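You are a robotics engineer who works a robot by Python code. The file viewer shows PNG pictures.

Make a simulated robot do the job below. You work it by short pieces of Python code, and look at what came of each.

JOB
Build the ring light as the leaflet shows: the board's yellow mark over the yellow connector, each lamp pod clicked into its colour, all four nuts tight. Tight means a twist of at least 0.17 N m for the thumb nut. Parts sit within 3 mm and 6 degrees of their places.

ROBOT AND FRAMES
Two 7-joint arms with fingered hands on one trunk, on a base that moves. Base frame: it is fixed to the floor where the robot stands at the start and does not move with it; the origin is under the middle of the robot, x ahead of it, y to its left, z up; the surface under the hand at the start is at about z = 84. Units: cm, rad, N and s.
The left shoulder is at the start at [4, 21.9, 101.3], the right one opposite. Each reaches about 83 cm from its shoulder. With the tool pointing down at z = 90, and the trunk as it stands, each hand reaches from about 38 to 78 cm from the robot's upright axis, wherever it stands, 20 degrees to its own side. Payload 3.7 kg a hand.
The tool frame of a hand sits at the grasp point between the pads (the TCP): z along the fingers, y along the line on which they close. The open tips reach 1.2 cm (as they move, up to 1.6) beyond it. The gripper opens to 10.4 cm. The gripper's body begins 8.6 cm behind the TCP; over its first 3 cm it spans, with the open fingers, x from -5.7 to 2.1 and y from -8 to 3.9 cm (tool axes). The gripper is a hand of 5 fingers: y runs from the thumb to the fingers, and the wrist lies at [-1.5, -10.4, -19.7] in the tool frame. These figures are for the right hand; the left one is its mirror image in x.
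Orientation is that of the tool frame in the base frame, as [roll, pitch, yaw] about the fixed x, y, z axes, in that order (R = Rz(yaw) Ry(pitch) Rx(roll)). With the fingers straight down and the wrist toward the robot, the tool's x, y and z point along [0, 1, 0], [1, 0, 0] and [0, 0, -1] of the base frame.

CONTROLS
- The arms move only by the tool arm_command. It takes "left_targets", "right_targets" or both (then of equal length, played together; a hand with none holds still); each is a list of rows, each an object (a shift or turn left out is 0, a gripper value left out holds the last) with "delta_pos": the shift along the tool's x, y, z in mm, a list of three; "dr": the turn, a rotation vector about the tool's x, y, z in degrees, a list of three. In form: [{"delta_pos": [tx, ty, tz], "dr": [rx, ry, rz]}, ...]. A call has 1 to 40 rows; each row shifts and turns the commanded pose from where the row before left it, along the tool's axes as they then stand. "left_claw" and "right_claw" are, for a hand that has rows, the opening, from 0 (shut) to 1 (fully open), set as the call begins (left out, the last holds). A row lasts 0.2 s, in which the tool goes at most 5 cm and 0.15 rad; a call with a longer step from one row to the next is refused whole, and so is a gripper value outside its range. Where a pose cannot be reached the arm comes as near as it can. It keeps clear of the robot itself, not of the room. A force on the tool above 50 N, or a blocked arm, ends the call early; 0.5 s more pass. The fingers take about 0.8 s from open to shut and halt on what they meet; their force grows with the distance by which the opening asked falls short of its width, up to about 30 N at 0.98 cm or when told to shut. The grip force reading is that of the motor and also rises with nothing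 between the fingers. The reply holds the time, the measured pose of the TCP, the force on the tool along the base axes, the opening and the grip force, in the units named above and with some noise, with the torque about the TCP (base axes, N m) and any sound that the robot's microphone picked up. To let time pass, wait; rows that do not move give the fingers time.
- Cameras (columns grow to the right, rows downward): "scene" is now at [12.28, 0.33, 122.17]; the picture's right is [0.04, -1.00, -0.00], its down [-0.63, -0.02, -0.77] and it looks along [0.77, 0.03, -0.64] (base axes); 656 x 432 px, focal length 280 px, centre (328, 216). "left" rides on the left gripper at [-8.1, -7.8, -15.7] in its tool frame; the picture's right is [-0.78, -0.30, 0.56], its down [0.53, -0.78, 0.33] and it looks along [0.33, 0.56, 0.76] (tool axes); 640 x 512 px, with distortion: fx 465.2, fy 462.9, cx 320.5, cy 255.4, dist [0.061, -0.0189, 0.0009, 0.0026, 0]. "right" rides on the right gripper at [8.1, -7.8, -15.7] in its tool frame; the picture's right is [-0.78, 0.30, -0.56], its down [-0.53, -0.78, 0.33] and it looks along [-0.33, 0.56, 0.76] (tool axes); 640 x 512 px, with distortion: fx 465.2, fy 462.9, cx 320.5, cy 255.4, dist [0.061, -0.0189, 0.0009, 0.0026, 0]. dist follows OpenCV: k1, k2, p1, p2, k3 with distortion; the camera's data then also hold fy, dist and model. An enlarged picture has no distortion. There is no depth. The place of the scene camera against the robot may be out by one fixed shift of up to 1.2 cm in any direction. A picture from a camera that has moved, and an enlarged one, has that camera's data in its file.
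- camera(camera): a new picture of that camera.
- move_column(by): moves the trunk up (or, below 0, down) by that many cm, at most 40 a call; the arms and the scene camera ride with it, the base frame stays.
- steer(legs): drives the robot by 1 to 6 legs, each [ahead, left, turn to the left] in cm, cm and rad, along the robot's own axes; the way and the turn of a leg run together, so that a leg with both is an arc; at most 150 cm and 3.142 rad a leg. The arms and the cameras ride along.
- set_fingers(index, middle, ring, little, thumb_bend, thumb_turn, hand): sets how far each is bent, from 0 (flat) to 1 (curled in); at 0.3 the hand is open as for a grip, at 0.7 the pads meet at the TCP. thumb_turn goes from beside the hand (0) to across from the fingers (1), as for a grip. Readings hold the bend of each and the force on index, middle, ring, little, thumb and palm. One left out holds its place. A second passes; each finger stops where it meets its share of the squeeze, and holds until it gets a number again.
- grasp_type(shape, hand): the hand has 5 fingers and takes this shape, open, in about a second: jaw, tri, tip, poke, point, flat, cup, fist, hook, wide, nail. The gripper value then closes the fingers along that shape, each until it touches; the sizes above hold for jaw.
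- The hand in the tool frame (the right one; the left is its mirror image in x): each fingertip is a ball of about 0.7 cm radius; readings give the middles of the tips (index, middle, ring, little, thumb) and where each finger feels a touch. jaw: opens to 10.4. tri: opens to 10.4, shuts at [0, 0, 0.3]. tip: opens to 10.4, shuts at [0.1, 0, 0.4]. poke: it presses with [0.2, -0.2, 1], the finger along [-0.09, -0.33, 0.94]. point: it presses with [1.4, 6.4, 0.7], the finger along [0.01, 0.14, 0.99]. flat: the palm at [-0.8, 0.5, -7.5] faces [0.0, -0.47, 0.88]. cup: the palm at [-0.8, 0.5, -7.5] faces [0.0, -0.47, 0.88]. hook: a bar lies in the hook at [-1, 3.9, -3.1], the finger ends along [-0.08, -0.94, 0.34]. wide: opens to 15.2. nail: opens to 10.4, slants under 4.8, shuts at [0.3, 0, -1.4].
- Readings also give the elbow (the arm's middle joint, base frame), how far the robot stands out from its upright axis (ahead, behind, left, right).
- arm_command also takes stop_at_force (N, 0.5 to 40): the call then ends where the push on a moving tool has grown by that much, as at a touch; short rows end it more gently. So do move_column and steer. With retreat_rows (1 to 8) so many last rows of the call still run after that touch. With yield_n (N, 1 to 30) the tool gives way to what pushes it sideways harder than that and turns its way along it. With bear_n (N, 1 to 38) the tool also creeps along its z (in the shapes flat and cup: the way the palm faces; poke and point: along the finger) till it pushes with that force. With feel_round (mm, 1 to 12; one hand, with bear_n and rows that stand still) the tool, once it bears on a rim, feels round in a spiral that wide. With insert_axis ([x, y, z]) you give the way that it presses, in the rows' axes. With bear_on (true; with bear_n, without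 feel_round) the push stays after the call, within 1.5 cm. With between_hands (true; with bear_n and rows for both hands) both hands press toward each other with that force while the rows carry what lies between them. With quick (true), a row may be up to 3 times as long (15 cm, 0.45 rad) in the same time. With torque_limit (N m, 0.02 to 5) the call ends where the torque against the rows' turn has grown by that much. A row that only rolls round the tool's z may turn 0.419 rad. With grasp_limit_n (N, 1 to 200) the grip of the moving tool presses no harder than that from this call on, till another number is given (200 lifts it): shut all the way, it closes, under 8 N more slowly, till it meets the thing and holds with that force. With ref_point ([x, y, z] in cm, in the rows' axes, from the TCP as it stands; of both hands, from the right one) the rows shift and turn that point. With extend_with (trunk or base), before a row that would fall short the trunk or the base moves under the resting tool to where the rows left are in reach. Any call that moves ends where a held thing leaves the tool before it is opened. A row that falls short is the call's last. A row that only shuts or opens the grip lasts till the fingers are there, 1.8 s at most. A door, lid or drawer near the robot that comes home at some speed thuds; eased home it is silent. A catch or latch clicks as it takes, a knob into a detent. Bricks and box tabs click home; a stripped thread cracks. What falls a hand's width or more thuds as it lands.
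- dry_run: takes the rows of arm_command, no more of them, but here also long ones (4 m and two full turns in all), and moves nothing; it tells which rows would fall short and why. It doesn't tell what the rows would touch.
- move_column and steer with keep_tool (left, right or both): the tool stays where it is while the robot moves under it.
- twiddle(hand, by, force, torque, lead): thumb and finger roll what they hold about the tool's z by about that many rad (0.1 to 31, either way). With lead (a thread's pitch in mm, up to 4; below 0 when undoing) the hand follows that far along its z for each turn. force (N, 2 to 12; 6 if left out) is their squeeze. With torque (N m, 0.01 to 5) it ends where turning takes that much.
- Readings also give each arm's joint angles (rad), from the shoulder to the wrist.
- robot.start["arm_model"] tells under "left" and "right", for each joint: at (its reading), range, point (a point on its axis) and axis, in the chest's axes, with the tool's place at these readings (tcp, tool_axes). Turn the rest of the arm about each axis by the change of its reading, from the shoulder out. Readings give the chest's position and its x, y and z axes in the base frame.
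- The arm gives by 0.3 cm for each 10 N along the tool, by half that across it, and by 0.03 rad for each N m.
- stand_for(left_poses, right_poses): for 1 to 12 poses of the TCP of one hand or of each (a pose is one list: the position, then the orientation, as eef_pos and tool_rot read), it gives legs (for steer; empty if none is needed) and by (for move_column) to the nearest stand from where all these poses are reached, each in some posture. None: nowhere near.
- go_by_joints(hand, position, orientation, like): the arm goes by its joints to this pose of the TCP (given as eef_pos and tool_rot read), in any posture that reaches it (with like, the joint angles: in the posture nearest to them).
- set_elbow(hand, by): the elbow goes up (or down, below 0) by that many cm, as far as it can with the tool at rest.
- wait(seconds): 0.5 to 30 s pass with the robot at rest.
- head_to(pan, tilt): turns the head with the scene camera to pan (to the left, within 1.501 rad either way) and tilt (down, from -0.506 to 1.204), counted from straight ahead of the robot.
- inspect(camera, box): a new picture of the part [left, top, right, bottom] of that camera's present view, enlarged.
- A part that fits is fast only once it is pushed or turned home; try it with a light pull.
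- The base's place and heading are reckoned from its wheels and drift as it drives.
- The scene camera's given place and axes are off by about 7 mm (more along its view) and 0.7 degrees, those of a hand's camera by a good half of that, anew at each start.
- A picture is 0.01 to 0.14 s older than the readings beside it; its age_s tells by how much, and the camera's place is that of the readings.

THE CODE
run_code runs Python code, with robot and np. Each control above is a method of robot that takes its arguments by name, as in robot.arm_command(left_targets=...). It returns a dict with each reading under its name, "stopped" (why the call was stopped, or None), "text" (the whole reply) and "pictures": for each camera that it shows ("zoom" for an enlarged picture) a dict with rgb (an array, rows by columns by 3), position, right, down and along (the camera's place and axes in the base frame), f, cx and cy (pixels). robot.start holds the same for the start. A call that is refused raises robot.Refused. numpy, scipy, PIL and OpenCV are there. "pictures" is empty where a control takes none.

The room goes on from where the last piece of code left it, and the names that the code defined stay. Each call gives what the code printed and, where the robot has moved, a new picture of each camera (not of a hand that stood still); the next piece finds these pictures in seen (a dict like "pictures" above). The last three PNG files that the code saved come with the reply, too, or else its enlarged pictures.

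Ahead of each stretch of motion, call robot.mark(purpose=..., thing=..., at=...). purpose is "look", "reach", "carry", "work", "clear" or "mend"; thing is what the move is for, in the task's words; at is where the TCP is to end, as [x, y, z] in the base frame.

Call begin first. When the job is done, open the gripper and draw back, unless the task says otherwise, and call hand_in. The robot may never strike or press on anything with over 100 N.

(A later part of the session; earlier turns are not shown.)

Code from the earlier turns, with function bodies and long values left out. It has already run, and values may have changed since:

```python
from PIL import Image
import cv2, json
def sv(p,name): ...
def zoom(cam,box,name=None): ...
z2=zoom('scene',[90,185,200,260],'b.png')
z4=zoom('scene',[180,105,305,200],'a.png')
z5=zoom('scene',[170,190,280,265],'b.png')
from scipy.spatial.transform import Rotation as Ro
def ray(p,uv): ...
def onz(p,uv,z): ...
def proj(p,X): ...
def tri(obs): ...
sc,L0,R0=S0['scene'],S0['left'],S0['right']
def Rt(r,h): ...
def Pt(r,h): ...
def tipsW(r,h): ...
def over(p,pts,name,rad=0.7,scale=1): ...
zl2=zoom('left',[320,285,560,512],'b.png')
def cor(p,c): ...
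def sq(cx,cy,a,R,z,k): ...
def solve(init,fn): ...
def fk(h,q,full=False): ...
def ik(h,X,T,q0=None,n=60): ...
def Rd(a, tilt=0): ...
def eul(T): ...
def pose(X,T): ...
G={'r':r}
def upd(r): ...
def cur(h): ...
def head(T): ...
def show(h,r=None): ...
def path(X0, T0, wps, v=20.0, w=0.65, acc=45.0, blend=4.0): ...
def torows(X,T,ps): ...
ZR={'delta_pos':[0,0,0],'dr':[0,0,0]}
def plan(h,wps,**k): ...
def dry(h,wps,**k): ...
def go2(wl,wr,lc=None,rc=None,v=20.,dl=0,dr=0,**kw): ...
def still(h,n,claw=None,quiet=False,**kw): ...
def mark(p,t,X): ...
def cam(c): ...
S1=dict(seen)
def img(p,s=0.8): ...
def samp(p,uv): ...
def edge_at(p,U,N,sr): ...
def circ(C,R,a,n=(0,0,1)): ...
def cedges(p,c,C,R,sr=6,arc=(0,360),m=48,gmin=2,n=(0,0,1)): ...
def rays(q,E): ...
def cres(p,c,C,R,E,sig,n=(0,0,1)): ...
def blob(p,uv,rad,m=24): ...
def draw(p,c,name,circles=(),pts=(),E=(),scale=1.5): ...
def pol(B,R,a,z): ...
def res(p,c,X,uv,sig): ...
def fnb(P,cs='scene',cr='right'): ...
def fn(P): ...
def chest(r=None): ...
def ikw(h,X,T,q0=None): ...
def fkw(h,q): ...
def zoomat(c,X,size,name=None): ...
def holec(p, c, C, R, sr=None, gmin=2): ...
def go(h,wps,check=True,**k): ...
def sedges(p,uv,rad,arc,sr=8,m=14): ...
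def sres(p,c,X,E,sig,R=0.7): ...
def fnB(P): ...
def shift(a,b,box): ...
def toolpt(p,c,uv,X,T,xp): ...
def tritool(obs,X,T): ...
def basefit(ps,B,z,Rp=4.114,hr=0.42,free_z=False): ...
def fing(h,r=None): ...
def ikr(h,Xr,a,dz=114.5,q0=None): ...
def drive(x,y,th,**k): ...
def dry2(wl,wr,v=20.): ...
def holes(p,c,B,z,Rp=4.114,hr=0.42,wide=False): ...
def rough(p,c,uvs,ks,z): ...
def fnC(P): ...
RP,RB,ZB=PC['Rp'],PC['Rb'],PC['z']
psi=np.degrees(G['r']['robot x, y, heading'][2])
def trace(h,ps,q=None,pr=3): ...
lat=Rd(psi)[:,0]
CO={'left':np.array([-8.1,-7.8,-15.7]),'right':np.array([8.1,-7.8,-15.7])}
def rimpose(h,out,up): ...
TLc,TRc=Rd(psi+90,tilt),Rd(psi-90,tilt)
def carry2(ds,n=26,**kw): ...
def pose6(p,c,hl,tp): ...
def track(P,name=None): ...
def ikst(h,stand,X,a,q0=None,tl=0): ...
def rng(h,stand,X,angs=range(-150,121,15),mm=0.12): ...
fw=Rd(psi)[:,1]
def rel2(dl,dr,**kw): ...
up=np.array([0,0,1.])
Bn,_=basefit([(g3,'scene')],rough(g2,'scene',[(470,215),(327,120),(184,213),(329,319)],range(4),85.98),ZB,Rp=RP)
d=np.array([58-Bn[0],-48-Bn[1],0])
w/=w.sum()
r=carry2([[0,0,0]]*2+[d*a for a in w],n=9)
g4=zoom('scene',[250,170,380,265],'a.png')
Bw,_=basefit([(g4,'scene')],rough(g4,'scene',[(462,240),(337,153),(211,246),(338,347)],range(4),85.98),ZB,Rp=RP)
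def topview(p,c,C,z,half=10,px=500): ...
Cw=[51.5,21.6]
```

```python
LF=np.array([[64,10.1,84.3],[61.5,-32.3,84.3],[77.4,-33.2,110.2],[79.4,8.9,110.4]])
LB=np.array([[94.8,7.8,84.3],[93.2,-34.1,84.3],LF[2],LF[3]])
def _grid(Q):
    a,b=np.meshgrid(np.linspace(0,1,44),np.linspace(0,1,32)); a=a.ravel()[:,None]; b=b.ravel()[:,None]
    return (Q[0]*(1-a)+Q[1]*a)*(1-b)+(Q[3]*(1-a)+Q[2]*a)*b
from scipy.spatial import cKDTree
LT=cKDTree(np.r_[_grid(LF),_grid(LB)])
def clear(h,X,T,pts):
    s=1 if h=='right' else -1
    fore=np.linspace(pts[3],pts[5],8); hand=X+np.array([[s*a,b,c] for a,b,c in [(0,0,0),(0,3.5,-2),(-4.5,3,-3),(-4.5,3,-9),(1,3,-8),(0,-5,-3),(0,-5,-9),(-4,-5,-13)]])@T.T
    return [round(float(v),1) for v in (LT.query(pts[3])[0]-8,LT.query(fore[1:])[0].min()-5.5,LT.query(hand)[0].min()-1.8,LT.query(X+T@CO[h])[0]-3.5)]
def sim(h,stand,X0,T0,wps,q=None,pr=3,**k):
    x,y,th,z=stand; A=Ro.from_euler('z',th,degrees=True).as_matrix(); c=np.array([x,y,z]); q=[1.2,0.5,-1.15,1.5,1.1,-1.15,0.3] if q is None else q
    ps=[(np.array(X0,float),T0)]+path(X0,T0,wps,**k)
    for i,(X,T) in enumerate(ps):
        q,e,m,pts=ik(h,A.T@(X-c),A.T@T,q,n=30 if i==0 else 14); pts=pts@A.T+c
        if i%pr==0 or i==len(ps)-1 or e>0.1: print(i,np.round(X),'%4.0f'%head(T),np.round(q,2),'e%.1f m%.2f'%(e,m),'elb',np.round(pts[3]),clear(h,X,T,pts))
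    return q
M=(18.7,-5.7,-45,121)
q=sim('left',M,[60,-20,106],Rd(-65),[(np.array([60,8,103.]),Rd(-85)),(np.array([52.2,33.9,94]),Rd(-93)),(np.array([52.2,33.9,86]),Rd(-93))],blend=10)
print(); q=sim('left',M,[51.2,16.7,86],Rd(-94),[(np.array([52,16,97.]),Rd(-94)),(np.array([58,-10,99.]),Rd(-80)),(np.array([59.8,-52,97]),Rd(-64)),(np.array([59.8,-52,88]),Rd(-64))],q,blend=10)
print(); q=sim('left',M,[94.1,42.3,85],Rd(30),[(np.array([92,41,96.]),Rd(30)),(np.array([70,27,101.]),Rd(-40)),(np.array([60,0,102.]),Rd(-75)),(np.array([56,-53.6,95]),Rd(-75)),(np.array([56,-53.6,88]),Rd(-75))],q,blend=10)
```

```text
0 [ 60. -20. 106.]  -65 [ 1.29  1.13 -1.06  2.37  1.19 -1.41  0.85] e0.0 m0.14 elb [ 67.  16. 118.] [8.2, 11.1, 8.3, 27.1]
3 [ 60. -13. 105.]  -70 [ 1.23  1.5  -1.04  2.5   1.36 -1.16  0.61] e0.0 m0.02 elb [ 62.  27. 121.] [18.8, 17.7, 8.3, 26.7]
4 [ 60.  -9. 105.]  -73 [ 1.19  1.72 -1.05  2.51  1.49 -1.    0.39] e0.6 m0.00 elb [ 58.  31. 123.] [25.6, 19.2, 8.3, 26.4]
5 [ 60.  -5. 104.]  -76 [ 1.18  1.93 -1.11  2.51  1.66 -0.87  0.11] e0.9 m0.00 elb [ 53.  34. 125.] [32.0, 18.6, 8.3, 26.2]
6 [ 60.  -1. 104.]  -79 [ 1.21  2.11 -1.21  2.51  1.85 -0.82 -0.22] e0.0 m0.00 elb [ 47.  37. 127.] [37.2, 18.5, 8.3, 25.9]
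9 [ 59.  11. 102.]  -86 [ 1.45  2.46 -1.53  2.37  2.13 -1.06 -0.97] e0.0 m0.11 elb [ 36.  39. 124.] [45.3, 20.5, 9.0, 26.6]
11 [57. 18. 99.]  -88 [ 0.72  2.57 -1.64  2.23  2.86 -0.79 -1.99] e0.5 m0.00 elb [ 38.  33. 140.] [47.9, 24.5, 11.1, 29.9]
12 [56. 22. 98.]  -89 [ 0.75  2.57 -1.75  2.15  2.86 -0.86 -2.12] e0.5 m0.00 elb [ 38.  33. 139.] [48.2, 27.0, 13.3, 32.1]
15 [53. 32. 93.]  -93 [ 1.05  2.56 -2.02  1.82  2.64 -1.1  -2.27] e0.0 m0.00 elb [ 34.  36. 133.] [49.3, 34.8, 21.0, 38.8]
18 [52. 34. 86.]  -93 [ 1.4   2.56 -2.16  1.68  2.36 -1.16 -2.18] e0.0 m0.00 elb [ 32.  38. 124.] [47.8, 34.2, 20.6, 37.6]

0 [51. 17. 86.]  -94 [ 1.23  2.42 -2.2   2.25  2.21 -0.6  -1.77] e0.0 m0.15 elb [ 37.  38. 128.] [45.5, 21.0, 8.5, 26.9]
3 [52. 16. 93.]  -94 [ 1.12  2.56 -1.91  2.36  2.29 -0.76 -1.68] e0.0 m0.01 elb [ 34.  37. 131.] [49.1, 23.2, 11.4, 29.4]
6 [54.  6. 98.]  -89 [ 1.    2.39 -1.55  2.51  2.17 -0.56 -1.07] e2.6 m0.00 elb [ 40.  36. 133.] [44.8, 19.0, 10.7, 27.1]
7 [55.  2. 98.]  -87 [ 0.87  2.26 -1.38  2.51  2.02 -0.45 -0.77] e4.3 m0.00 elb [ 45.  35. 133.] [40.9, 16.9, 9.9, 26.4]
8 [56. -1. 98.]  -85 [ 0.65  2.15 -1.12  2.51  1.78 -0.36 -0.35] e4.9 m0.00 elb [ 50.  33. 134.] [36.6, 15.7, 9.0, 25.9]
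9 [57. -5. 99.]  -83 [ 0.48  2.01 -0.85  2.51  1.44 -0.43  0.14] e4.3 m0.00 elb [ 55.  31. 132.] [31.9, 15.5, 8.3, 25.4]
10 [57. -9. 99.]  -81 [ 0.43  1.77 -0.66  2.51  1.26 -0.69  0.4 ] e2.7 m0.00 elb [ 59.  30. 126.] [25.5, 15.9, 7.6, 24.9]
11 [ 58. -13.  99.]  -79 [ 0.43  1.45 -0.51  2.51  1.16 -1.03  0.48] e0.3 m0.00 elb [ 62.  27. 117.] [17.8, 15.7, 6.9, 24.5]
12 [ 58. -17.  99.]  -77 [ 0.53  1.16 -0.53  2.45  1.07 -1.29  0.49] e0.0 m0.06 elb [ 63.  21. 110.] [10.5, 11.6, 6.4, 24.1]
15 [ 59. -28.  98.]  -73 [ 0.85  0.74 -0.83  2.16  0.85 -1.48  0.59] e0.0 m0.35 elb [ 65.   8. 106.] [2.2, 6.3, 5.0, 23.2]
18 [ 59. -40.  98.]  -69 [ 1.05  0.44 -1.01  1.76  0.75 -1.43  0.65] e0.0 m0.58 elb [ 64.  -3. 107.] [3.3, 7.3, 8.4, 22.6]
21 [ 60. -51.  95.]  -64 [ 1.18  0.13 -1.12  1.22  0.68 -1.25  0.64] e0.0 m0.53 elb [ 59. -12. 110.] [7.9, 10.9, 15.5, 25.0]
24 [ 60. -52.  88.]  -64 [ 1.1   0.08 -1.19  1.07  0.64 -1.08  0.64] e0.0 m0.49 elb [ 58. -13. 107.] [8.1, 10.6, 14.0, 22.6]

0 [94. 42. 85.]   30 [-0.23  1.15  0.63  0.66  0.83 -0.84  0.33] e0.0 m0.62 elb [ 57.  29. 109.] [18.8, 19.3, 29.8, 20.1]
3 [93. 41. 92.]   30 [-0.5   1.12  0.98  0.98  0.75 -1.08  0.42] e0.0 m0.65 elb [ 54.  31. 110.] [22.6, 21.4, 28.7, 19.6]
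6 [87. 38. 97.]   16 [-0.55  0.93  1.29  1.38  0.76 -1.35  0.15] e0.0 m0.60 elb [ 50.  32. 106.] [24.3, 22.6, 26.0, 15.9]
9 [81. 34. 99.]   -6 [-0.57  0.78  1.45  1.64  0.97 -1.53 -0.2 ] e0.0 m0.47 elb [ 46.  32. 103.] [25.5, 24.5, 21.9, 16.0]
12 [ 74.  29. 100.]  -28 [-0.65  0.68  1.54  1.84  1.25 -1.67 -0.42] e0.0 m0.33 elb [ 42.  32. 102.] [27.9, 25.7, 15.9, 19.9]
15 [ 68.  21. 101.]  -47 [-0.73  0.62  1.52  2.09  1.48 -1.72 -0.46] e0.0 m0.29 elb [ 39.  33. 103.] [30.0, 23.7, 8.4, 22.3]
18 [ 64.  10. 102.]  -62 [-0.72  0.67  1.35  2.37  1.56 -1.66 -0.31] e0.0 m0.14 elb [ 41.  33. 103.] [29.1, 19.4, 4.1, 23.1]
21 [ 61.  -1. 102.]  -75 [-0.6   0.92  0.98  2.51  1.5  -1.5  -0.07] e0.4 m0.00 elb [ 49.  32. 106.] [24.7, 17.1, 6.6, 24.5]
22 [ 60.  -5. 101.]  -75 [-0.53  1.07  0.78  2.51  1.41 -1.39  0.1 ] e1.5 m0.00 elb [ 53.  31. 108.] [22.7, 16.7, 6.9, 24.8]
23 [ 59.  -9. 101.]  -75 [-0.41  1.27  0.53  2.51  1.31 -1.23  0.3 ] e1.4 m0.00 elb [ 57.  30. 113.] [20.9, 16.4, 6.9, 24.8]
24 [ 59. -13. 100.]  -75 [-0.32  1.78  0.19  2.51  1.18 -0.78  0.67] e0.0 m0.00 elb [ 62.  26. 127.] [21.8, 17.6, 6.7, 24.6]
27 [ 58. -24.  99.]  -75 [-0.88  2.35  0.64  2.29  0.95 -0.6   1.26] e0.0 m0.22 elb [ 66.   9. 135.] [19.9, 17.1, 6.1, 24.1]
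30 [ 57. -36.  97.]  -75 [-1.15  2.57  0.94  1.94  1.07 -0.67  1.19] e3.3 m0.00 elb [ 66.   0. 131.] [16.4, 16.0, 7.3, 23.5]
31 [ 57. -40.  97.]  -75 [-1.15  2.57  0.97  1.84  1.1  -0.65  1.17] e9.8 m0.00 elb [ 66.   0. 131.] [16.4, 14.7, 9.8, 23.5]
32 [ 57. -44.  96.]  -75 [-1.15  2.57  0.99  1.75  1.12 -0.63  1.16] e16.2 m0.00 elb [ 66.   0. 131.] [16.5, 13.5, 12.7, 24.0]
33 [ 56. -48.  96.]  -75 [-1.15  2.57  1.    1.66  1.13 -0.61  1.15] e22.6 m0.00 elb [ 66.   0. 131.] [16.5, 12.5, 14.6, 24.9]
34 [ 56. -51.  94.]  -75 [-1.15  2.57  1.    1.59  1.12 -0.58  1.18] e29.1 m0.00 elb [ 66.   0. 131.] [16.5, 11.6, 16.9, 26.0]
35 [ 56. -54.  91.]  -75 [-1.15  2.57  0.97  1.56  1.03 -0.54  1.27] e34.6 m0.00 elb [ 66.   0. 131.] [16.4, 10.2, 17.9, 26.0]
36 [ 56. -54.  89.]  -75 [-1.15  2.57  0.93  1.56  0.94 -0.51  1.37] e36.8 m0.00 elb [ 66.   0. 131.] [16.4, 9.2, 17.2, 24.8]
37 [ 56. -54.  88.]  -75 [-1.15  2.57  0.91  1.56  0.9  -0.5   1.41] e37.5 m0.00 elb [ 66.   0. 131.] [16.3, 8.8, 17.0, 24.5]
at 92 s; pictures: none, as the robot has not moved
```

```python
def rob(r=None):
    x,y,t=(r or G['r'])['robot x, y, heading']; return np.array([x,y,0.]),np.degrees(t)
def RW(Xr,stand=None):
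    o,t=rob() if stand is None else (np.array([stand[0],stand[1],0.]),stand[2])
    return o+Ro.from_euler('z',t,degrees=True).as_matrix()@np.array(Xr,float)
Dst=(9.9,-30.9,-22.0)
XL,TL=cur('left'); XR,TR=cur('right')
wl=[(XL+1.3*lat+[0,0,0.3],TLc,5,0.6),(XL+1.5*lat-2*fw+[0,0,8],Rd(psi+75,-35),15,4),(RW([42,16,101]),Rd(psi+0,-5)),(RW([41,22,101]),Rd(psi-45))]
wr=[(XR-1.3*lat+[0,0,0.3],TRc,5,0.6),(XR-5*lat-1*fw+[0,0,8],Rd(psi-75,-35),15,4),(RW([40,-22,103]),Rd(psi+0,-5)),(RW([33,-23,104]),Rd(psi+45))]
pl=path(XL,TL,wl); pr_=path(XR,TR,wr); n=max(len(pl),len(pr_)); pl+=[pl[-1]]*(n-len(pl)); pr_+=[pr_[-1]]*(n-len(pr_))
q=G['r']['left_joint angles']
for (X,T),(Y,U) in list(zip(pl,pr_))[::2]:
    q,e,m,pts=ikw('left',X,T,q); th=X+T@[-10.8,-3.6,-8.4]
    print('%.1f'%np.linalg.norm(X+T@CO['left']-Y-U@CO['right']),'thumbs %.1f'%np.linalg.norm(th-Y-U@[10.8,-3.6,-8.4]),clear('left',X,T,pts),'tips %.1f'%LT.query([X+T@[1,6,0],X+T@[4.4,5.7,-2],th])[0].min())
t=dry2(wl,wr)
```

```text
19.1 thumbs 15.1 [13.0, 8.5, 3.8, 7.1] tips 6.4
18.6 thumbs 14.9 [15.3, 10.3, 3.9, 8.4] tips 6.1
15.3 thumbs 12.5 [18.5, 14.7, 5.9, 12.7] tips 6.7
13.2 thumbs 10.2 [19.5, 17.0, 6.8, 15.8] tips 6.3
12.8 thumbs 9.4 [20.2, 19.2, 7.0, 18.5] tips 6.0
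13.7 thumbs 9.8 [20.8, 21.4, 7.6, 21.2] tips 6.4
16.1 thumbs 11.7 [21.3, 23.6, 8.6, 23.9] tips 7.2
20.0 thumbs 14.9 [21.7, 24.3, 9.5, 26.2] tips 8.2
26.1 thumbs 19.6 [22.0, 24.6, 9.5, 27.5] tips 8.8
33.6 thumbs 25.5 [23.0, 24.0, 9.1, 28.0] tips 8.8
41.6 thumbs 32.4 [24.2, 22.1, 8.8, 27.8] tips 9.0
45.4 thumbs 35.8 [24.5, 21.1, 8.8, 27.4] tips 9.2
23 every row is in reach
left fingertips at the last pose, as now bent (base frame): [[57.9, -31.8, 100.5], [59.8, -31.3, 100.5], [61.0, -30.7, 100.9], [62.4, -29.6, 102.7], [44.8, -26.9, 109.2]]
right fingertips at the last pose, as now bent (base frame): [[37.0, -61.7, 103.4], [37.5, -62.9, 103.4], [38.3, -64.1, 103.9], [38.6, -66.5, 105.5], [24.3, -56.1, 112.1]]
at 92 s; pictures: scene
```

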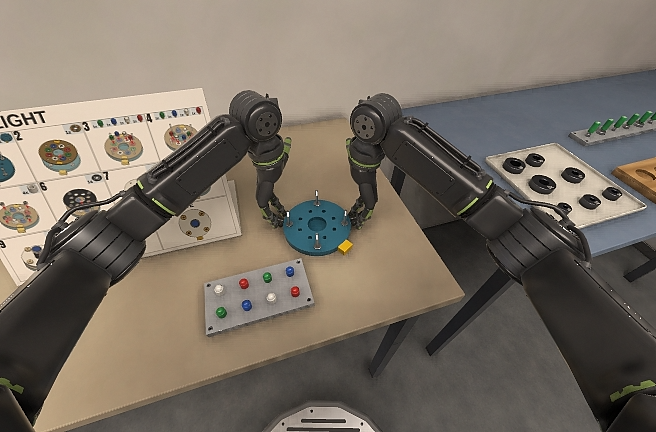

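```python
mark('clear','base',wr[-1][0])
r=go2(wl,wr)
pr0=cam('right'); ps0=zoomat('scene',[57.7,-47.8,87],22,'a.png'); pr1=zoomat('right',[57.7,-47.8,87],22,'b.png'); rk1=zoomat('scene',[46.5,-32,86],20,'c.png')
r=upd(robot.grasp_type(shape='tri',hand='left'))
r=upd(robot.grasp_type(shape='tip',hand='right'))
Sb=(4,10,-22)
mark('reach','board',RW([41,22,101],Sb))
r=drive(*Sb); fing('left'); fing('right')
```

```text
t 97.3 left [ 56.07 -26.06 100.8 ] hd -66.9 z-ax [-0.007 -0.014 -1.   ] F [-0.7, 0.1, -0.1] M [-0.02, -0.01, -0.03] gap 14.94 ff [0.0, 0.0, 0.0, 0.1, 0.0, 0.1] stop None
    ["left joints allow a turn about the tool's z of: [3.142, -2.618]", "right joints allow a turn about the tool's z of: [0.349, -3.491]"]
t 97.3 right [ 31.86 -64.6  103.69] hd 23.1 z-ax [ 0.003  0.018 -1.   ] F [-0.4, -0.3, -0.3] M [0.0, -0.01, 0.0] gap 14.91 ff [0.0, 0.1, 0.0, 0.1, 0.0, 0.1] stop None
    ["left joints allow a turn about the tool's z of: [3.142, -2.618]", "right joints allow a turn about the tool's z of: [0.349, -3.491]"]
drive [4.34, 8.77, -0.384] dt 2.7 None
  tips [[-0.96, 5.81, 0.24], [0.83, 5.93, 0.44], [2.45, -0.65, -5.51], [3.65, -0.78, -6.08], [0.06, -5.98, 0.07]] 
  touch None bend [0.31, 0.3, 0.95, 0.96, 0.19, 0.97] gf 0.1
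  tips [[-0.08, 5.74, 0.22], [-0.74, -0.44, -4.53], [-2.45, -0.78, -5.57], [-3.62, -0.95, -6.21], [0.01, -5.92, 0.2]] 
  touch None bend [0.31, 0.93, 0.95, 0.96, 0.34, 0.97] gf 0.0
at 102 s; pictures: scene, right, left, a.png, b.png, c.png
```

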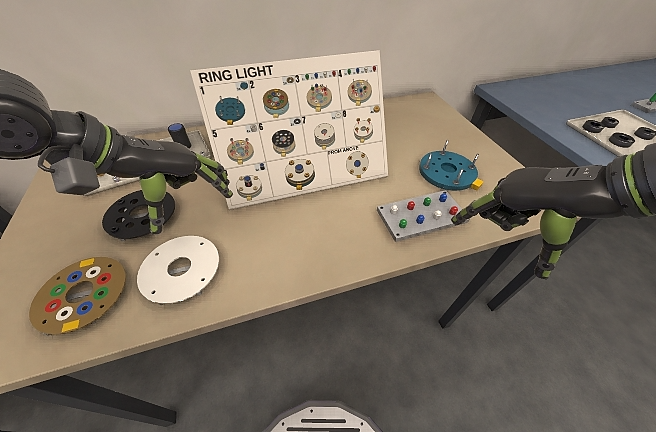

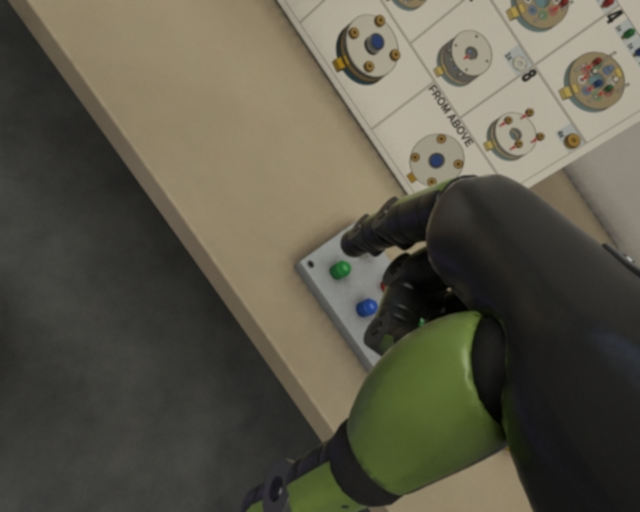

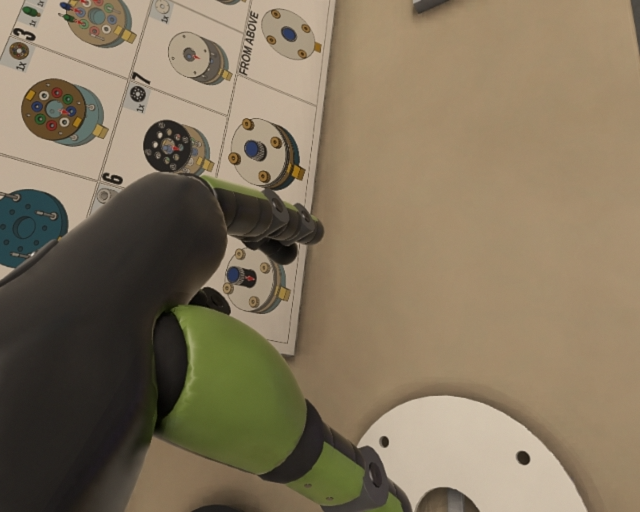

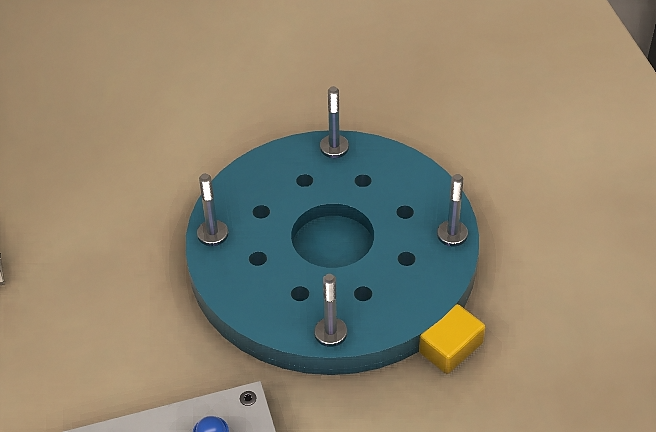

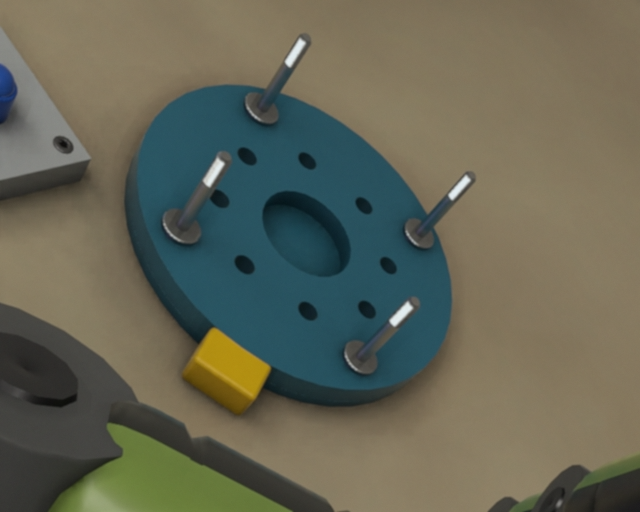

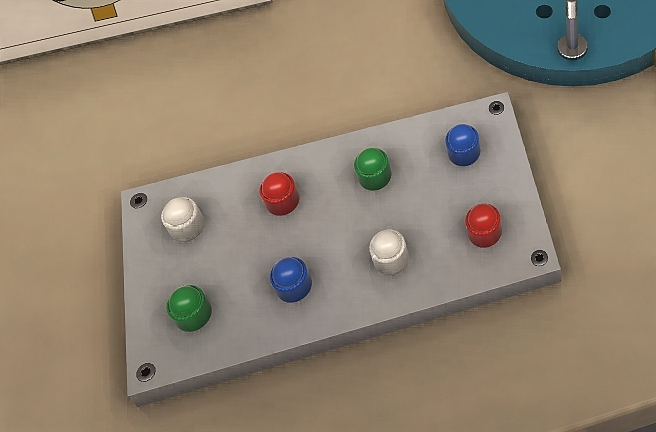

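```python
def ringfit(ps,B,z,R1=RP,hr=1.22,n=8,a0=22.5,zs=0.001,sr=None,verbose=True):
    obs=[]
    for p,c in ps:
        for k in range(n):
            a=holec(p,c,pol(B,R1,a0+360/n*k,z),hr,sr=sr)
            if a: obs.append((p,c,k,a[0],a[1]))
    if len(obs)<2: print('too few',len(obs)); return np.array(B),z
    P,sd,s=solve(dict(B=list(B),z=z),lambda P:[res(p,c,pol(P['B'],R1,a0+360/n*k,P['z']),u,.03) for p,c,k,u,_ in obs]+[[(P['z']-z)/zs]])
    if verbose: print('n',len(obs),'cost %.1f'%s.cost,P['B'][:2],'%.1f'%np.degrees(P['B'][2]),'z %.2f'%P['z'],'r %.2f'%np.mean([o[4] for o in obs]))
    return P['B'],P['z']
p=zoomat('scene',[52.5,38.7,85.6],19,'a.png')
q=cor(cam('scene'),'scene'); print(onz(q,(79,292),85.6))
Bb=np.r_[onz(q,(79.5,292),85.6)[:2],np.radians(-3.3)]
for i in range(2): Bb,zb=ringfit([(p,'scene')],Bb,85.6,zs=0.5 if i else 0.001)
hb=np.degrees(Bb[2])-90; Xg=np.r_[Bb[:2],0]+Rd(hb)@[0,4.9,0]
dry('left',[(Xg+[0,0,94],Rd(hb)),(Xg+[0,0,85.8],Rd(hb))])
trace('left',path(*cur('left'),[(Xg+[0,0,94],Rd(hb)),(Xg+[0,0,85.8],Rd(hb))]));
```

```text
[52.027 38.937 85.6  ]
n 8 cost 0.2 [52.131 38.734] -2.4 z 85.60 r 1.24
n 8 cost 0.1 [52.103 38.709] -2.4 z 85.64 r 1.24
10 rows: every row is in reach
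left fingertips at the last pose, as now bent (base frame): [[50.8, 28.2, 85.6], [52.6, 28.0, 85.5], [54.4, 34.5, 91.4], [55.5, 34.6, 92.0], [52.1, 39.9, 85.7]]
0 [ 50.5  14.6 100.5] [ 1.4   1.28 -1.18  2.16  1.62 -1.14  0.08] e 0.00 m 0.35 elb [ 38.  52. 114.] wr [ 48.  25. 120.]
3 [51.2 23.7 97.4] [ 1.12  1.52 -1.02  2.05  1.93 -1.1  -0.55] e 0.00 m 0.46 elb [ 31.  56. 114.] wr [ 51.  34. 117.]
6 [51.9 33.4 92.5] [ 1.01  1.65 -1.13  1.82  2.19 -1.17 -1.21] e 0.00 m 0.67 elb [ 28.  58. 116.] wr [ 54.  44. 112.]
9 [51.9 33.8 85.8] [ 0.86  1.61 -1.18  1.77  2.2  -1.01 -1.35] e 0.00 m 0.66 elb [ 29.  57. 115.] wr [ 54.  44. 106.]
at 105 s; pictures: scene, a.png
```

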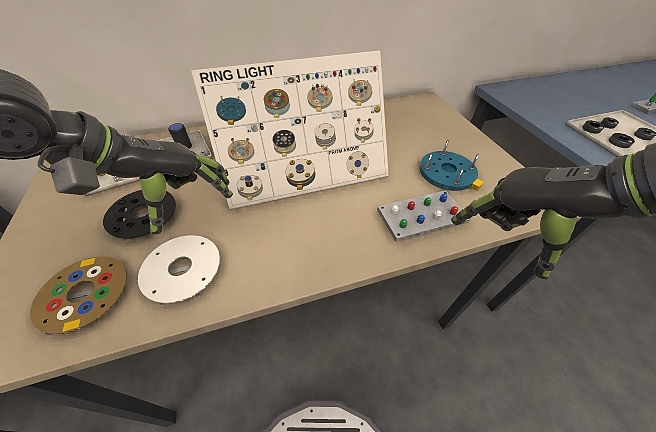

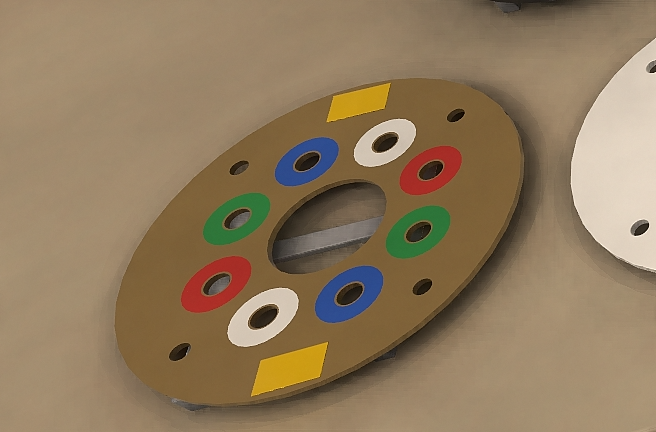

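```python
hb=np.degrees(Bb[2])-19; Xg=np.r_[Bb[:2],0]+Rd(hb)@[0,4.9,0]
hp=np.degrees(Bw[2])+180-19; Xp=np.r_[Bw[:2],86.5]+Rd(hp)@[0,4.9,0]
for z in (86.5,94): q,e,m,pts=ikst('left',(*Dst,114.5),[Xp[0],Xp[1],z],hp); print(hb,hp,np.round(q,2),e,m,np.round(pts[3]),clear('left',Xp,Rd(hp),pts))
mark('reach','board',Xg+[0,0,89.5])
r=go('left',[(Xg+[-0.5,-2,95],Rd(hb-5)),(Xg+[0,0,89.5],Rd(hb),12)],claw=0.68); fing('left')
p=zoom('left',[230,250,640,512],'a.png'); ps=zoomat('scene',[54,38,87],20,'b.png')
Bb2,zb2=ringfit([(p,'left')],Bb,85.62,zs=0.5)
```

```text
-21.40416757003664 6.854966915758638 [ 1.27  0.25 -1.44  1.52  0.64 -1.71  1.68] 2.938857868728893e-14 0.30078762452914076 [ 52. -18. 106.] [12.2, 14.1, 8.1, 24.0]
-21.40416757003664 6.854966915758638 [ 1.52  0.27 -1.53  1.55  0.89 -1.72  1.73] 3.752740739037759e-14 0.28715567222464444 [ 53. -18. 113.] [15.0, 17.4, 8.1, 24.0]
t 108.0 left [56.56 37.   89.47] hd -21.6 z-ax [-0.002 -0.006 -1.   ] F [0.3, -0.6, -0.4] M [0.01, 0.03, -0.03] gap 7.01 ff [0.0, 0.0, 0.0, 0.1, 0.1, 0.1] stop None
    ["left joints allow a turn about the tool's z of: [3.316, -2.443]"]
  tips [[-0.93, 4.17, 0.41], [0.84, 4.25, 0.42], [2.45, -0.65, -5.51], [3.65, -0.78, -6.08], [-0.05, -4.33, 0.24]] 
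  touch None bend [0.43, 0.42, 0.95, 0.96, 0.44, 0.99] gf 0.0
n 2 cost 0.0 [52.356 38.75 ] -2.4 z 85.59 r 1.24
at 108 s; pictures: scene, left, a.png, b.png
```

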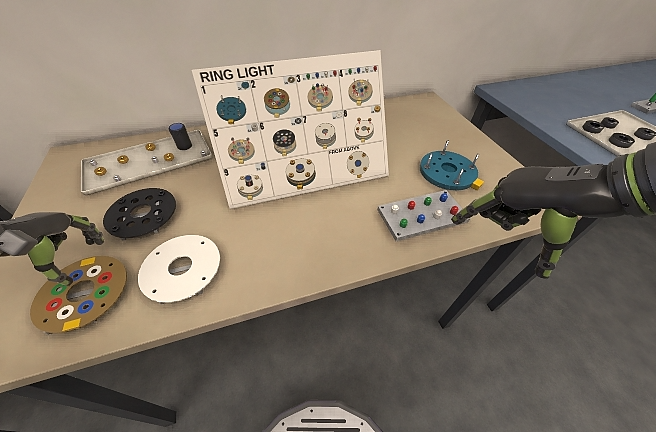

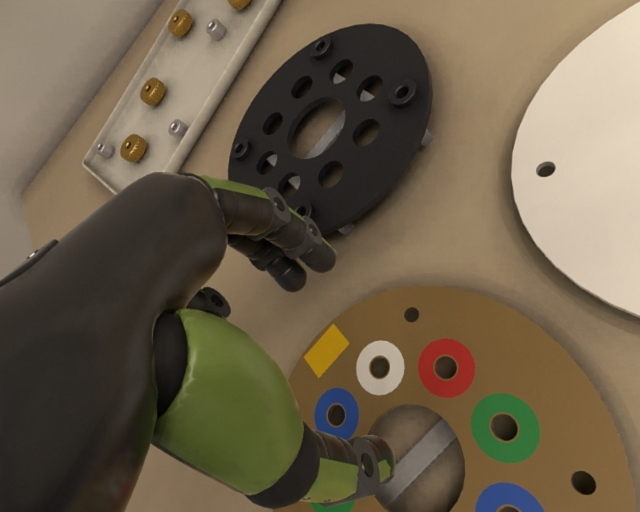

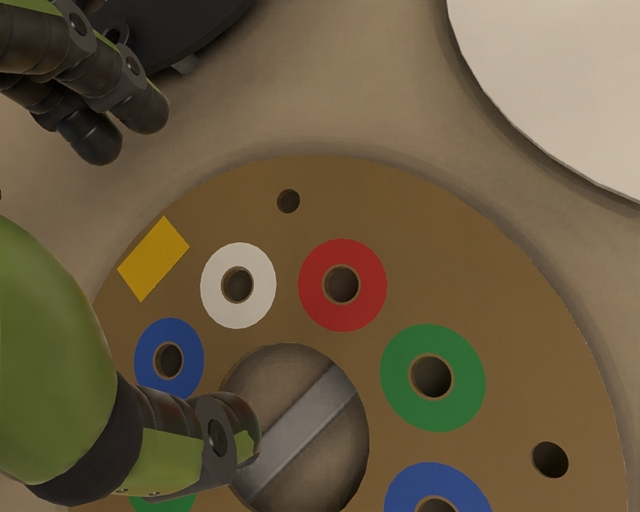

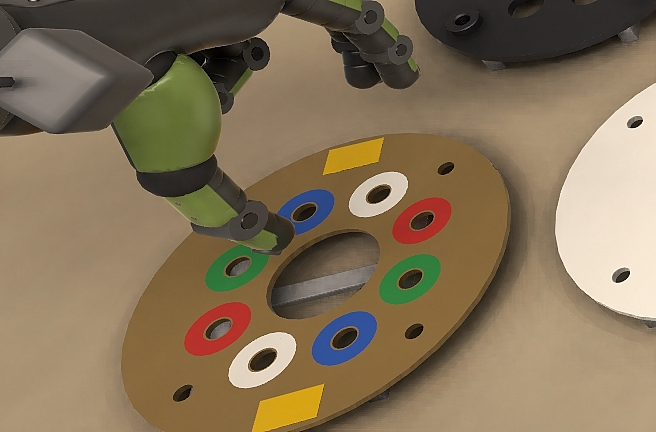

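```python
def Rof(P): return Ro.from_rotvec([P['w'][0],P['w'][1],0]).as_matrix()@Ro.from_euler('z',P['a']).as_matrix()
def mfit(ps,model,X,a,w=(0,0),zs=0.5,ws=0.0005,srs=(0.35,0.2,0.1,0.06),sig=0.015,verbose=True,name=None,gmin=4):
    P=dict(X=np.array(X,float),a=float(a),w=np.array(w,float)); z0=X[2]; w0=np.array(w,float)
    for sr in srs:
        Rm=Rof(P); obs=[]
        for p,c in ps:
            q=cor(p,c); k=q['f']/np.linalg.norm(P['X']-q['position'])
            for m in model:
                E=cedges(p,c,P['X']+Rm@m[0],m[1],sr=max(2.,sr*k),m=m[2] if len(m)>2 else 24,n=Rm[:,2],gmin=gmin)
                if len(E)>2: obs.append((p,c,m,E))
        def f(P):
            Rm=Rof(P); return [cres(p,c,P['X']+Rm@m[0],m[1],E,max(sig,sr/4),Rm[:,2]) for p,c,m,E in obs]+[[(P['X'][2]-z0)/zs],(P['w']-w0)/ws]
        P,sd,s=solve(P,f)
    e=s.fun[:-3]
    if verbose: print('X',np.round(P['X'],2),'a %.2f'%np.degrees(P['a']),'w',np.round(np.degrees(P['w']),1),'inl %d/%d'%((np.abs(e)<1.3).sum(),len(e)))
    if name:
        Rm=Rof(P); p,c=ps[0]; draw(p,c,name,[(P['X']+Rm@m[0],m[1],Rm[:,2]) for m in model],E=np.concatenate([o[3] for o in obs if o[0] is p]))
    return P
O3=[0,0,0]
BOARD=[(pol(O3,RP,22.5+45*k,0),1.24) for k in range(8)]
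BASE=[(pol(O3,RP,22.5+45*k,0),0.43,20) for k in range(8)]
Pb=mfit([(p,'left')],BOARD,[Bb2[0],Bb2[1],85.6],Bb2[2])
Ps=mfit([(ps,'scene')],BOARD,[Bb[0],Bb[1],85.6],Bb[2])
def radius(p,c,C,R,arc,sr=6):
    E=cedges(p,c,C,R,sr=sr,arc=arc); q=cor(p,c); D=rays(q,E); Y=q['position']+D*((C[2]-q['position'][2])/D[:,2])[:,None]; return np.round(np.percentile(np.linalg.norm(Y-C,axis=1),[20,50,80]),3)
print('outer',radius(p,'left',Pb['X'],7.6,(-80,0)),'inner',radius(p,'left',Pb['X'],2.2,(-160,-80)),'post hole',radius(p,'left',Pb['X']+Rof(Pb)@pol(O3,RB,-135,0),0.38,(0,360),4),'pod hole',radius(p,'left',Pb['X']+Rof(Pb)@pol(O3,RP,-112.5,0),0.46,(0,360),4))
draw(ps,'scene','a.png',[(Ps['X'],7.6),(Ps['X']-[0,0,0.3],7.6),(Ps['X'],2.2),(Ps['X']-[0,0,0.3],2.2)],scale=2)
```

```text
X [52.36 38.75 85.59] a -2.41 w [-0.  0.] inl 107/111
X [52.1  38.71 85.62] a -2.43 w [ 0. -0.] inl 180/183
outer [7.557 7.571 7.615] inner [2.235 2.239 2.244] post hole [0.347 0.353 0.358] pod hole [0.468 0.473 0.475]
at 108 s; pictures: a.png
```

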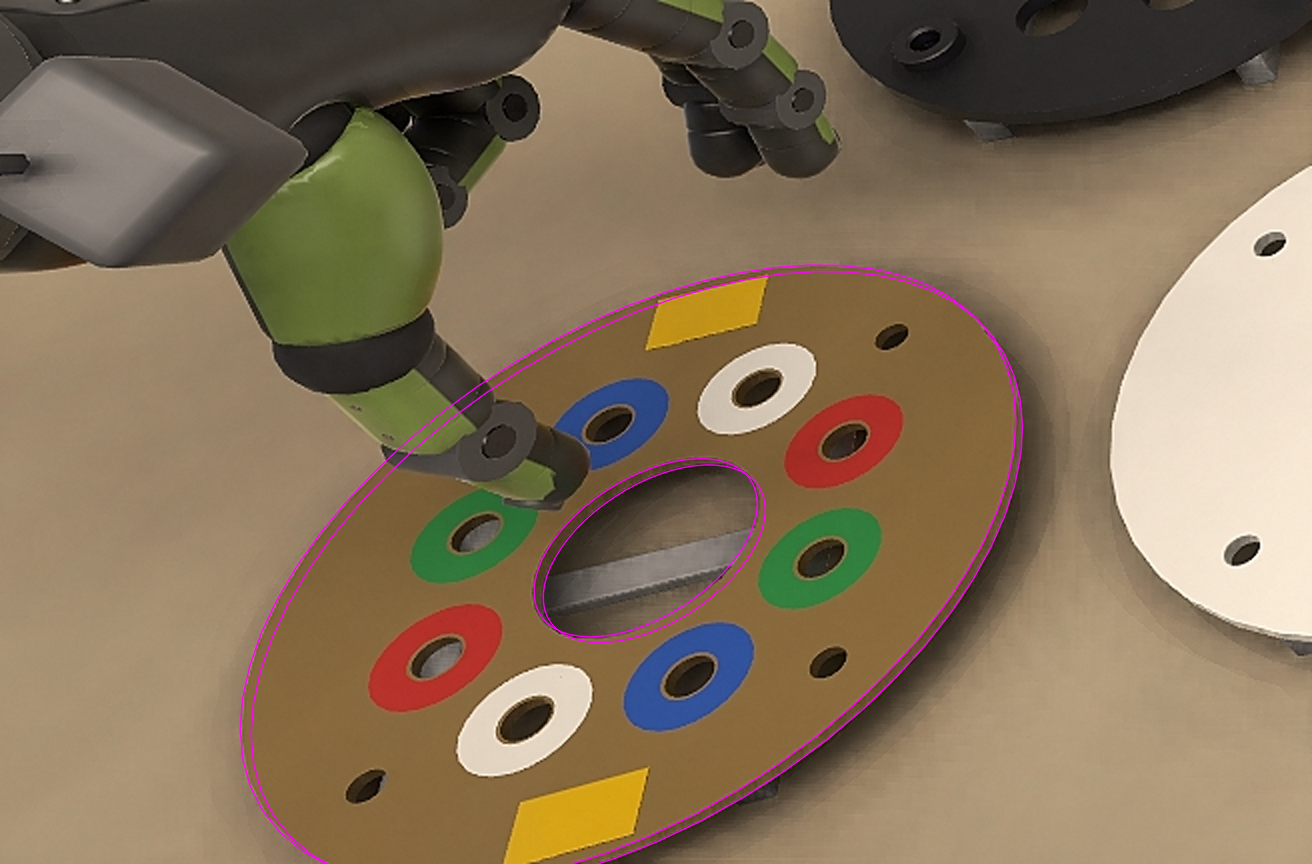

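```python
hb=np.degrees(Pb['a'])-19; T=Rd(hb,1.2); Xg=np.r_[Pb['X'][:2],85.78]+Rd(hb)@[0.05,4.93,0]
mark('reach','board',Xg)
r=go('left',[(Xg+[0,0,1.5],T,8,0.7),(Xg,T,4)],claw=0.62)
print(Xg)
r=still('left',4,claw=0.35,grasp_limit_n=7); fing('left')
print(Pt(r,'left')+np.array([a for a in r['left_touch'] if a])@Rt(r,'left').T)
```

```text
t 109.8 left [57.19 37.02 85.96] hd -21.1 z-ax [ 0.024 -0.006 -1.   ] F [-0.9, -0.8, -0.4] M [-0.02, -0.01, 0.0] gap 6.38 ff [0.0, 0.1, 0.1, 0.0, 0.0, 0.0] stop None
    ["left joints allow a turn about the tool's z of: [0.175, -2.443]"]
[56.963 36.995 85.78 ]
t 111.7 left [57.2  37.13 85.94] hd -21.1 z-ax [ 0.025 -0.006 -1.   ] F [0.3, -0.6, 0.8] M [0.01, 0.02, 0.0] gap 4.73 ff [3.1, 3.3, 0.1, 0.0, 6.0, 0.0] stop None
    ["left joints allow a turn about the tool's z of: [0.175, -2.443]"]
  tips [[-0.83, 3.15, 0.42], [0.82, 3.12, 0.48], [2.5, -0.6, -6.45], [3.72, -0.58, -6.95], [0.01, -3.16, 0.32]] 
  touch [[-0.79, 2.56, 0.44], [0.74, 2.67, 0.66], None, None, [0.0, -2.59, 0.48]] bend [0.51, 0.52, 1.0, 1.0, 0.52, 1.0] gf 7.1
[[59.313 35.468 85.563]
 [59.973 36.854 85.351]
 [54.797 38.06  85.394]]
at 112 s; pictures: scene, left
```

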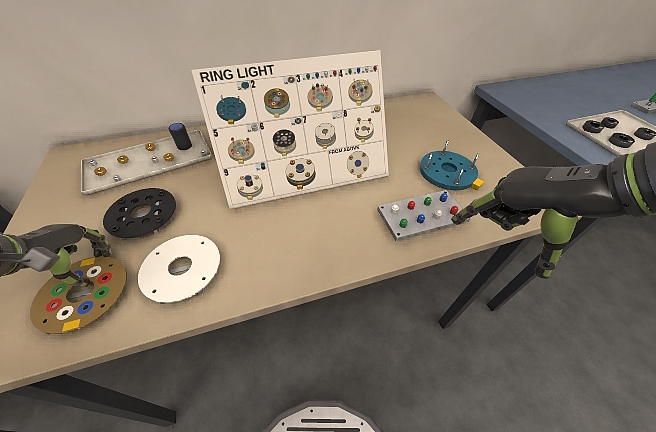

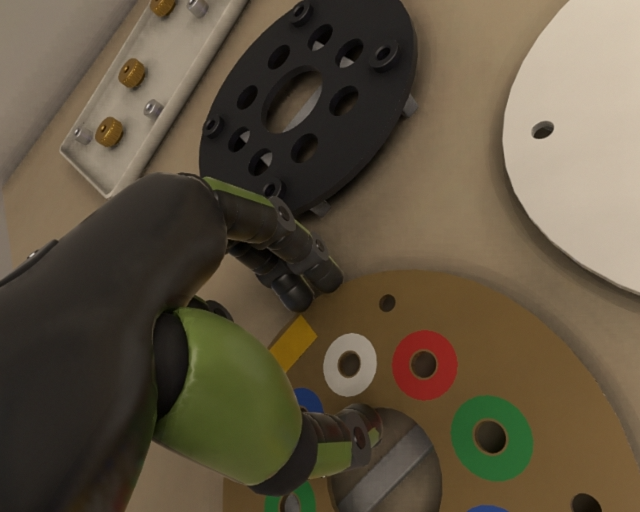

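```python
def inhand(h,model,P0,name=None,box=[230,250,640,512],ws=0.1):
    # P0: pose in tool frame
    X,T=cur(h); p=zoom(h,box); Rm=T@P0['R']; n=Rm[:,2]; w=np.cross([0,0,1],n)[:2]
    P=mfit([(p,h)],model,X+T@P0['X'],np.arctan2(Rm[1,0],Rm[0,0]),w=w,zs=0.5,ws=ws,name=name)
    o=dict(X=T.T@(P['X']-X),R=T.T@Rof(P)); print('in tool',np.round(o['X'],2),'normal',np.round(np.degrees(o['R'][:2,2]),1)); return o,P
X,T=cur('left'); H=dict(X=T.T@(Pb['X']-X),R=T.T@Rof(Pb))
H,_=inhand('left',BOARD,H)
mark('carry','board',X+[0,0,3])
r=go('left',[(X+[0,0,3],T,4)],hold=2); fing('left')
H,_=inhand('left',BOARD,H,'a.png'); zoomat('scene',[54,38,89],20,'b.png');
```

```text
X [52.27 38.71 85.52] a -2.54 w [-0.2  0.2] inl 88/89
in tool [-0.31 -5.17  0.28] normal [0.4 1.6]
t 114.8 left [56.99 37.17 87.27] hd -21.2 z-ax [ 0.021 -0.006 -1.   ] F [-0.3, 0.0, 0.1] M [0.02, 0.0, -0.04] gap 3.25 ff [0.0, 0.0, 0.0, 0.0, 0.0, 0.0] stop stopped in row 4 (left hand): the held thing left the tool; the commanded pose is now the measured one
    ["left joints allow a turn about the tool's z of: [3.316, -2.443]", 'stopped in row 4 (left hand): the held thing left the tool; the commanded pose is now the measured one']
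  tips [[-0.73, 2.1, 0.25], [0.83, 2.29, 0.31], [2.48, -0.71, -5.88], [3.66, -0.85, -6.44], [0.0, -1.9, 0.21]] 
  touch None bend [0.59, 0.59, 0.97, 0.98, 0.59, 1.0] gf 7.1
X [51.94 38.5  87.46] a -0.42 w [ 9.  -0.3] inl 20/29
in tool [-0.59 -5.19 -0.3 ] normal [-8.4  4.2]
at 117 s; pictures: scene, left, a.png, b.png
```

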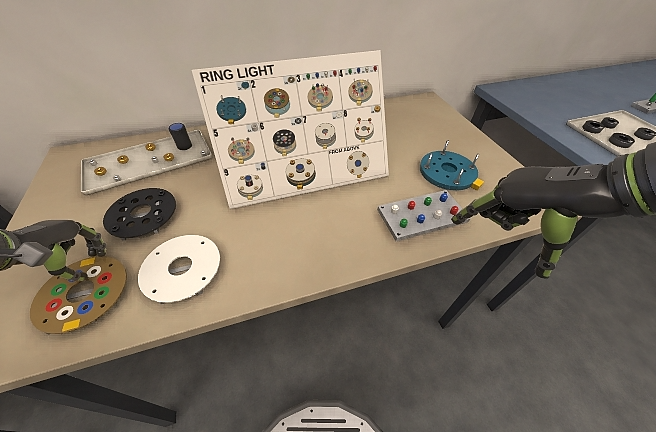

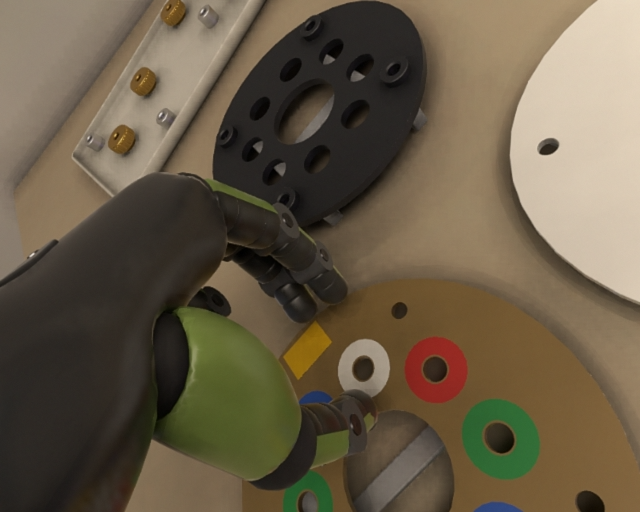

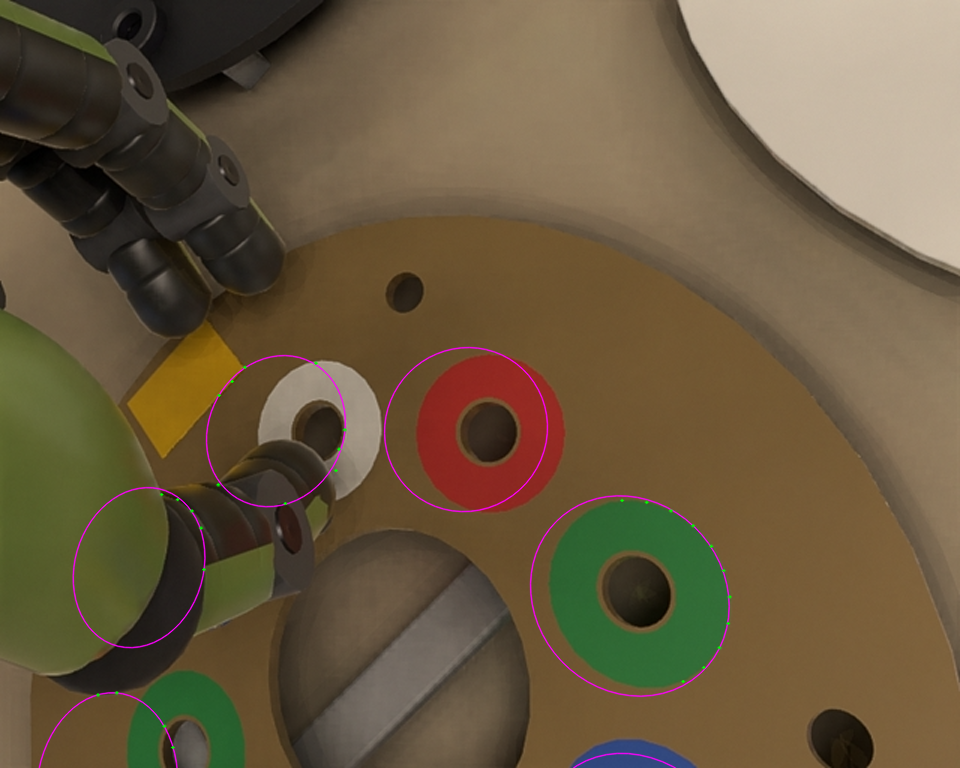

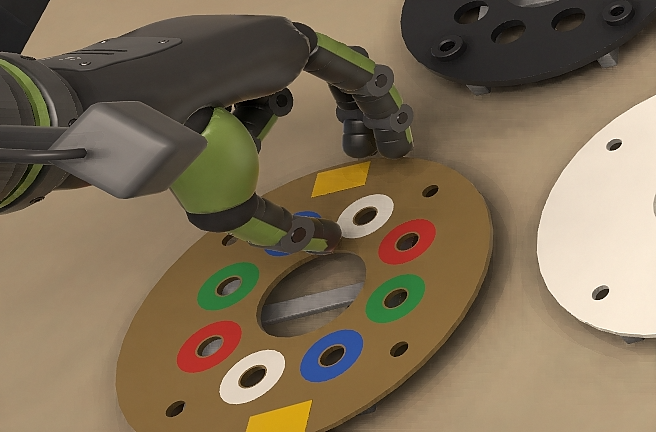

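```python
p=zoom('left',[230,250,640,512])
Pb=mfit([(p,'left')],BOARD,[52.27,38.71,85.55],Pb['a'],srs=(0.5,0.3,0.15,0.08))
hb=np.degrees(Pb['a'])-19; T=Rd(hb,6.0)
zt=Pb['X'][2]-0.3-0.22
Xg=np.r_[Pb['X'][:2],zt]+Rd(hb)@[0,1.66,0]-T@[0,-3.18,0.3]; print(Xg,'finger z',(Xg+T@[0,3.15,0.44])[2])
mark('mend','board',Xg)
X0,T0=cur('left')
rows=[ZR]*2+plan('left',[(Xg+[0,0,1.3],T,4,0.5),(Xg,T,3)])
r=upd(robot.arm_command(left_targets=rows,left_claw=0.62,grasp_limit_n=200)); show('left'); fing('left'); print(tipsW(r,'left'))
p=zoom('left',[230,250,640,512])
Pb=mfit([(p,'left')],BOARD,Pb['X'],Pb['a'],srs=(0.3,0.15,0.08))
```

```text
X [52.31 38.6  85.51] a -2.54 w [-0.  0.] inl 92/95
[56.765 36.845 85.625] finger z 85.51712663589655
t 121.1 left [56.89 36.74 85.89] hd -21.8 z-ax [ 0.097 -0.036 -0.995] F [0.3, 0.7, 9.4] M [0.17, 0.49, -0.02] gap 6.46 ff [0.0, 0.1, 0.0, 0.0, 10.2, 0.0] stop None
    ["left joints allow a turn about the tool's z of: [0.0, -2.443]"]
  tips [[-0.91, 3.89, 0.41], [0.87, 3.89, 0.43], [2.53, -0.66, -5.45], [3.57, -0.8, -6.2], [0.13, -4.03, 0.26]] 
  touch [None, None, None, None, [-0.32, -4.49, 1.07]] bend [0.45, 0.45, 0.95, 0.96, 0.45, 1.0] gf 0.1
[[60.185 34.445 85.883]
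 [60.847 36.097 85.866]
 [56.691 39.532 91.248]
 [56.875 40.577 91.981]
 [53.241 38.338 85.215]]
X [52.41 38.75 85.53] a -2.46 w [-0.  0.] inl 85/88
at 121 s; pictures: scene, left, 215_zoom.png, 217_zoom.png
```

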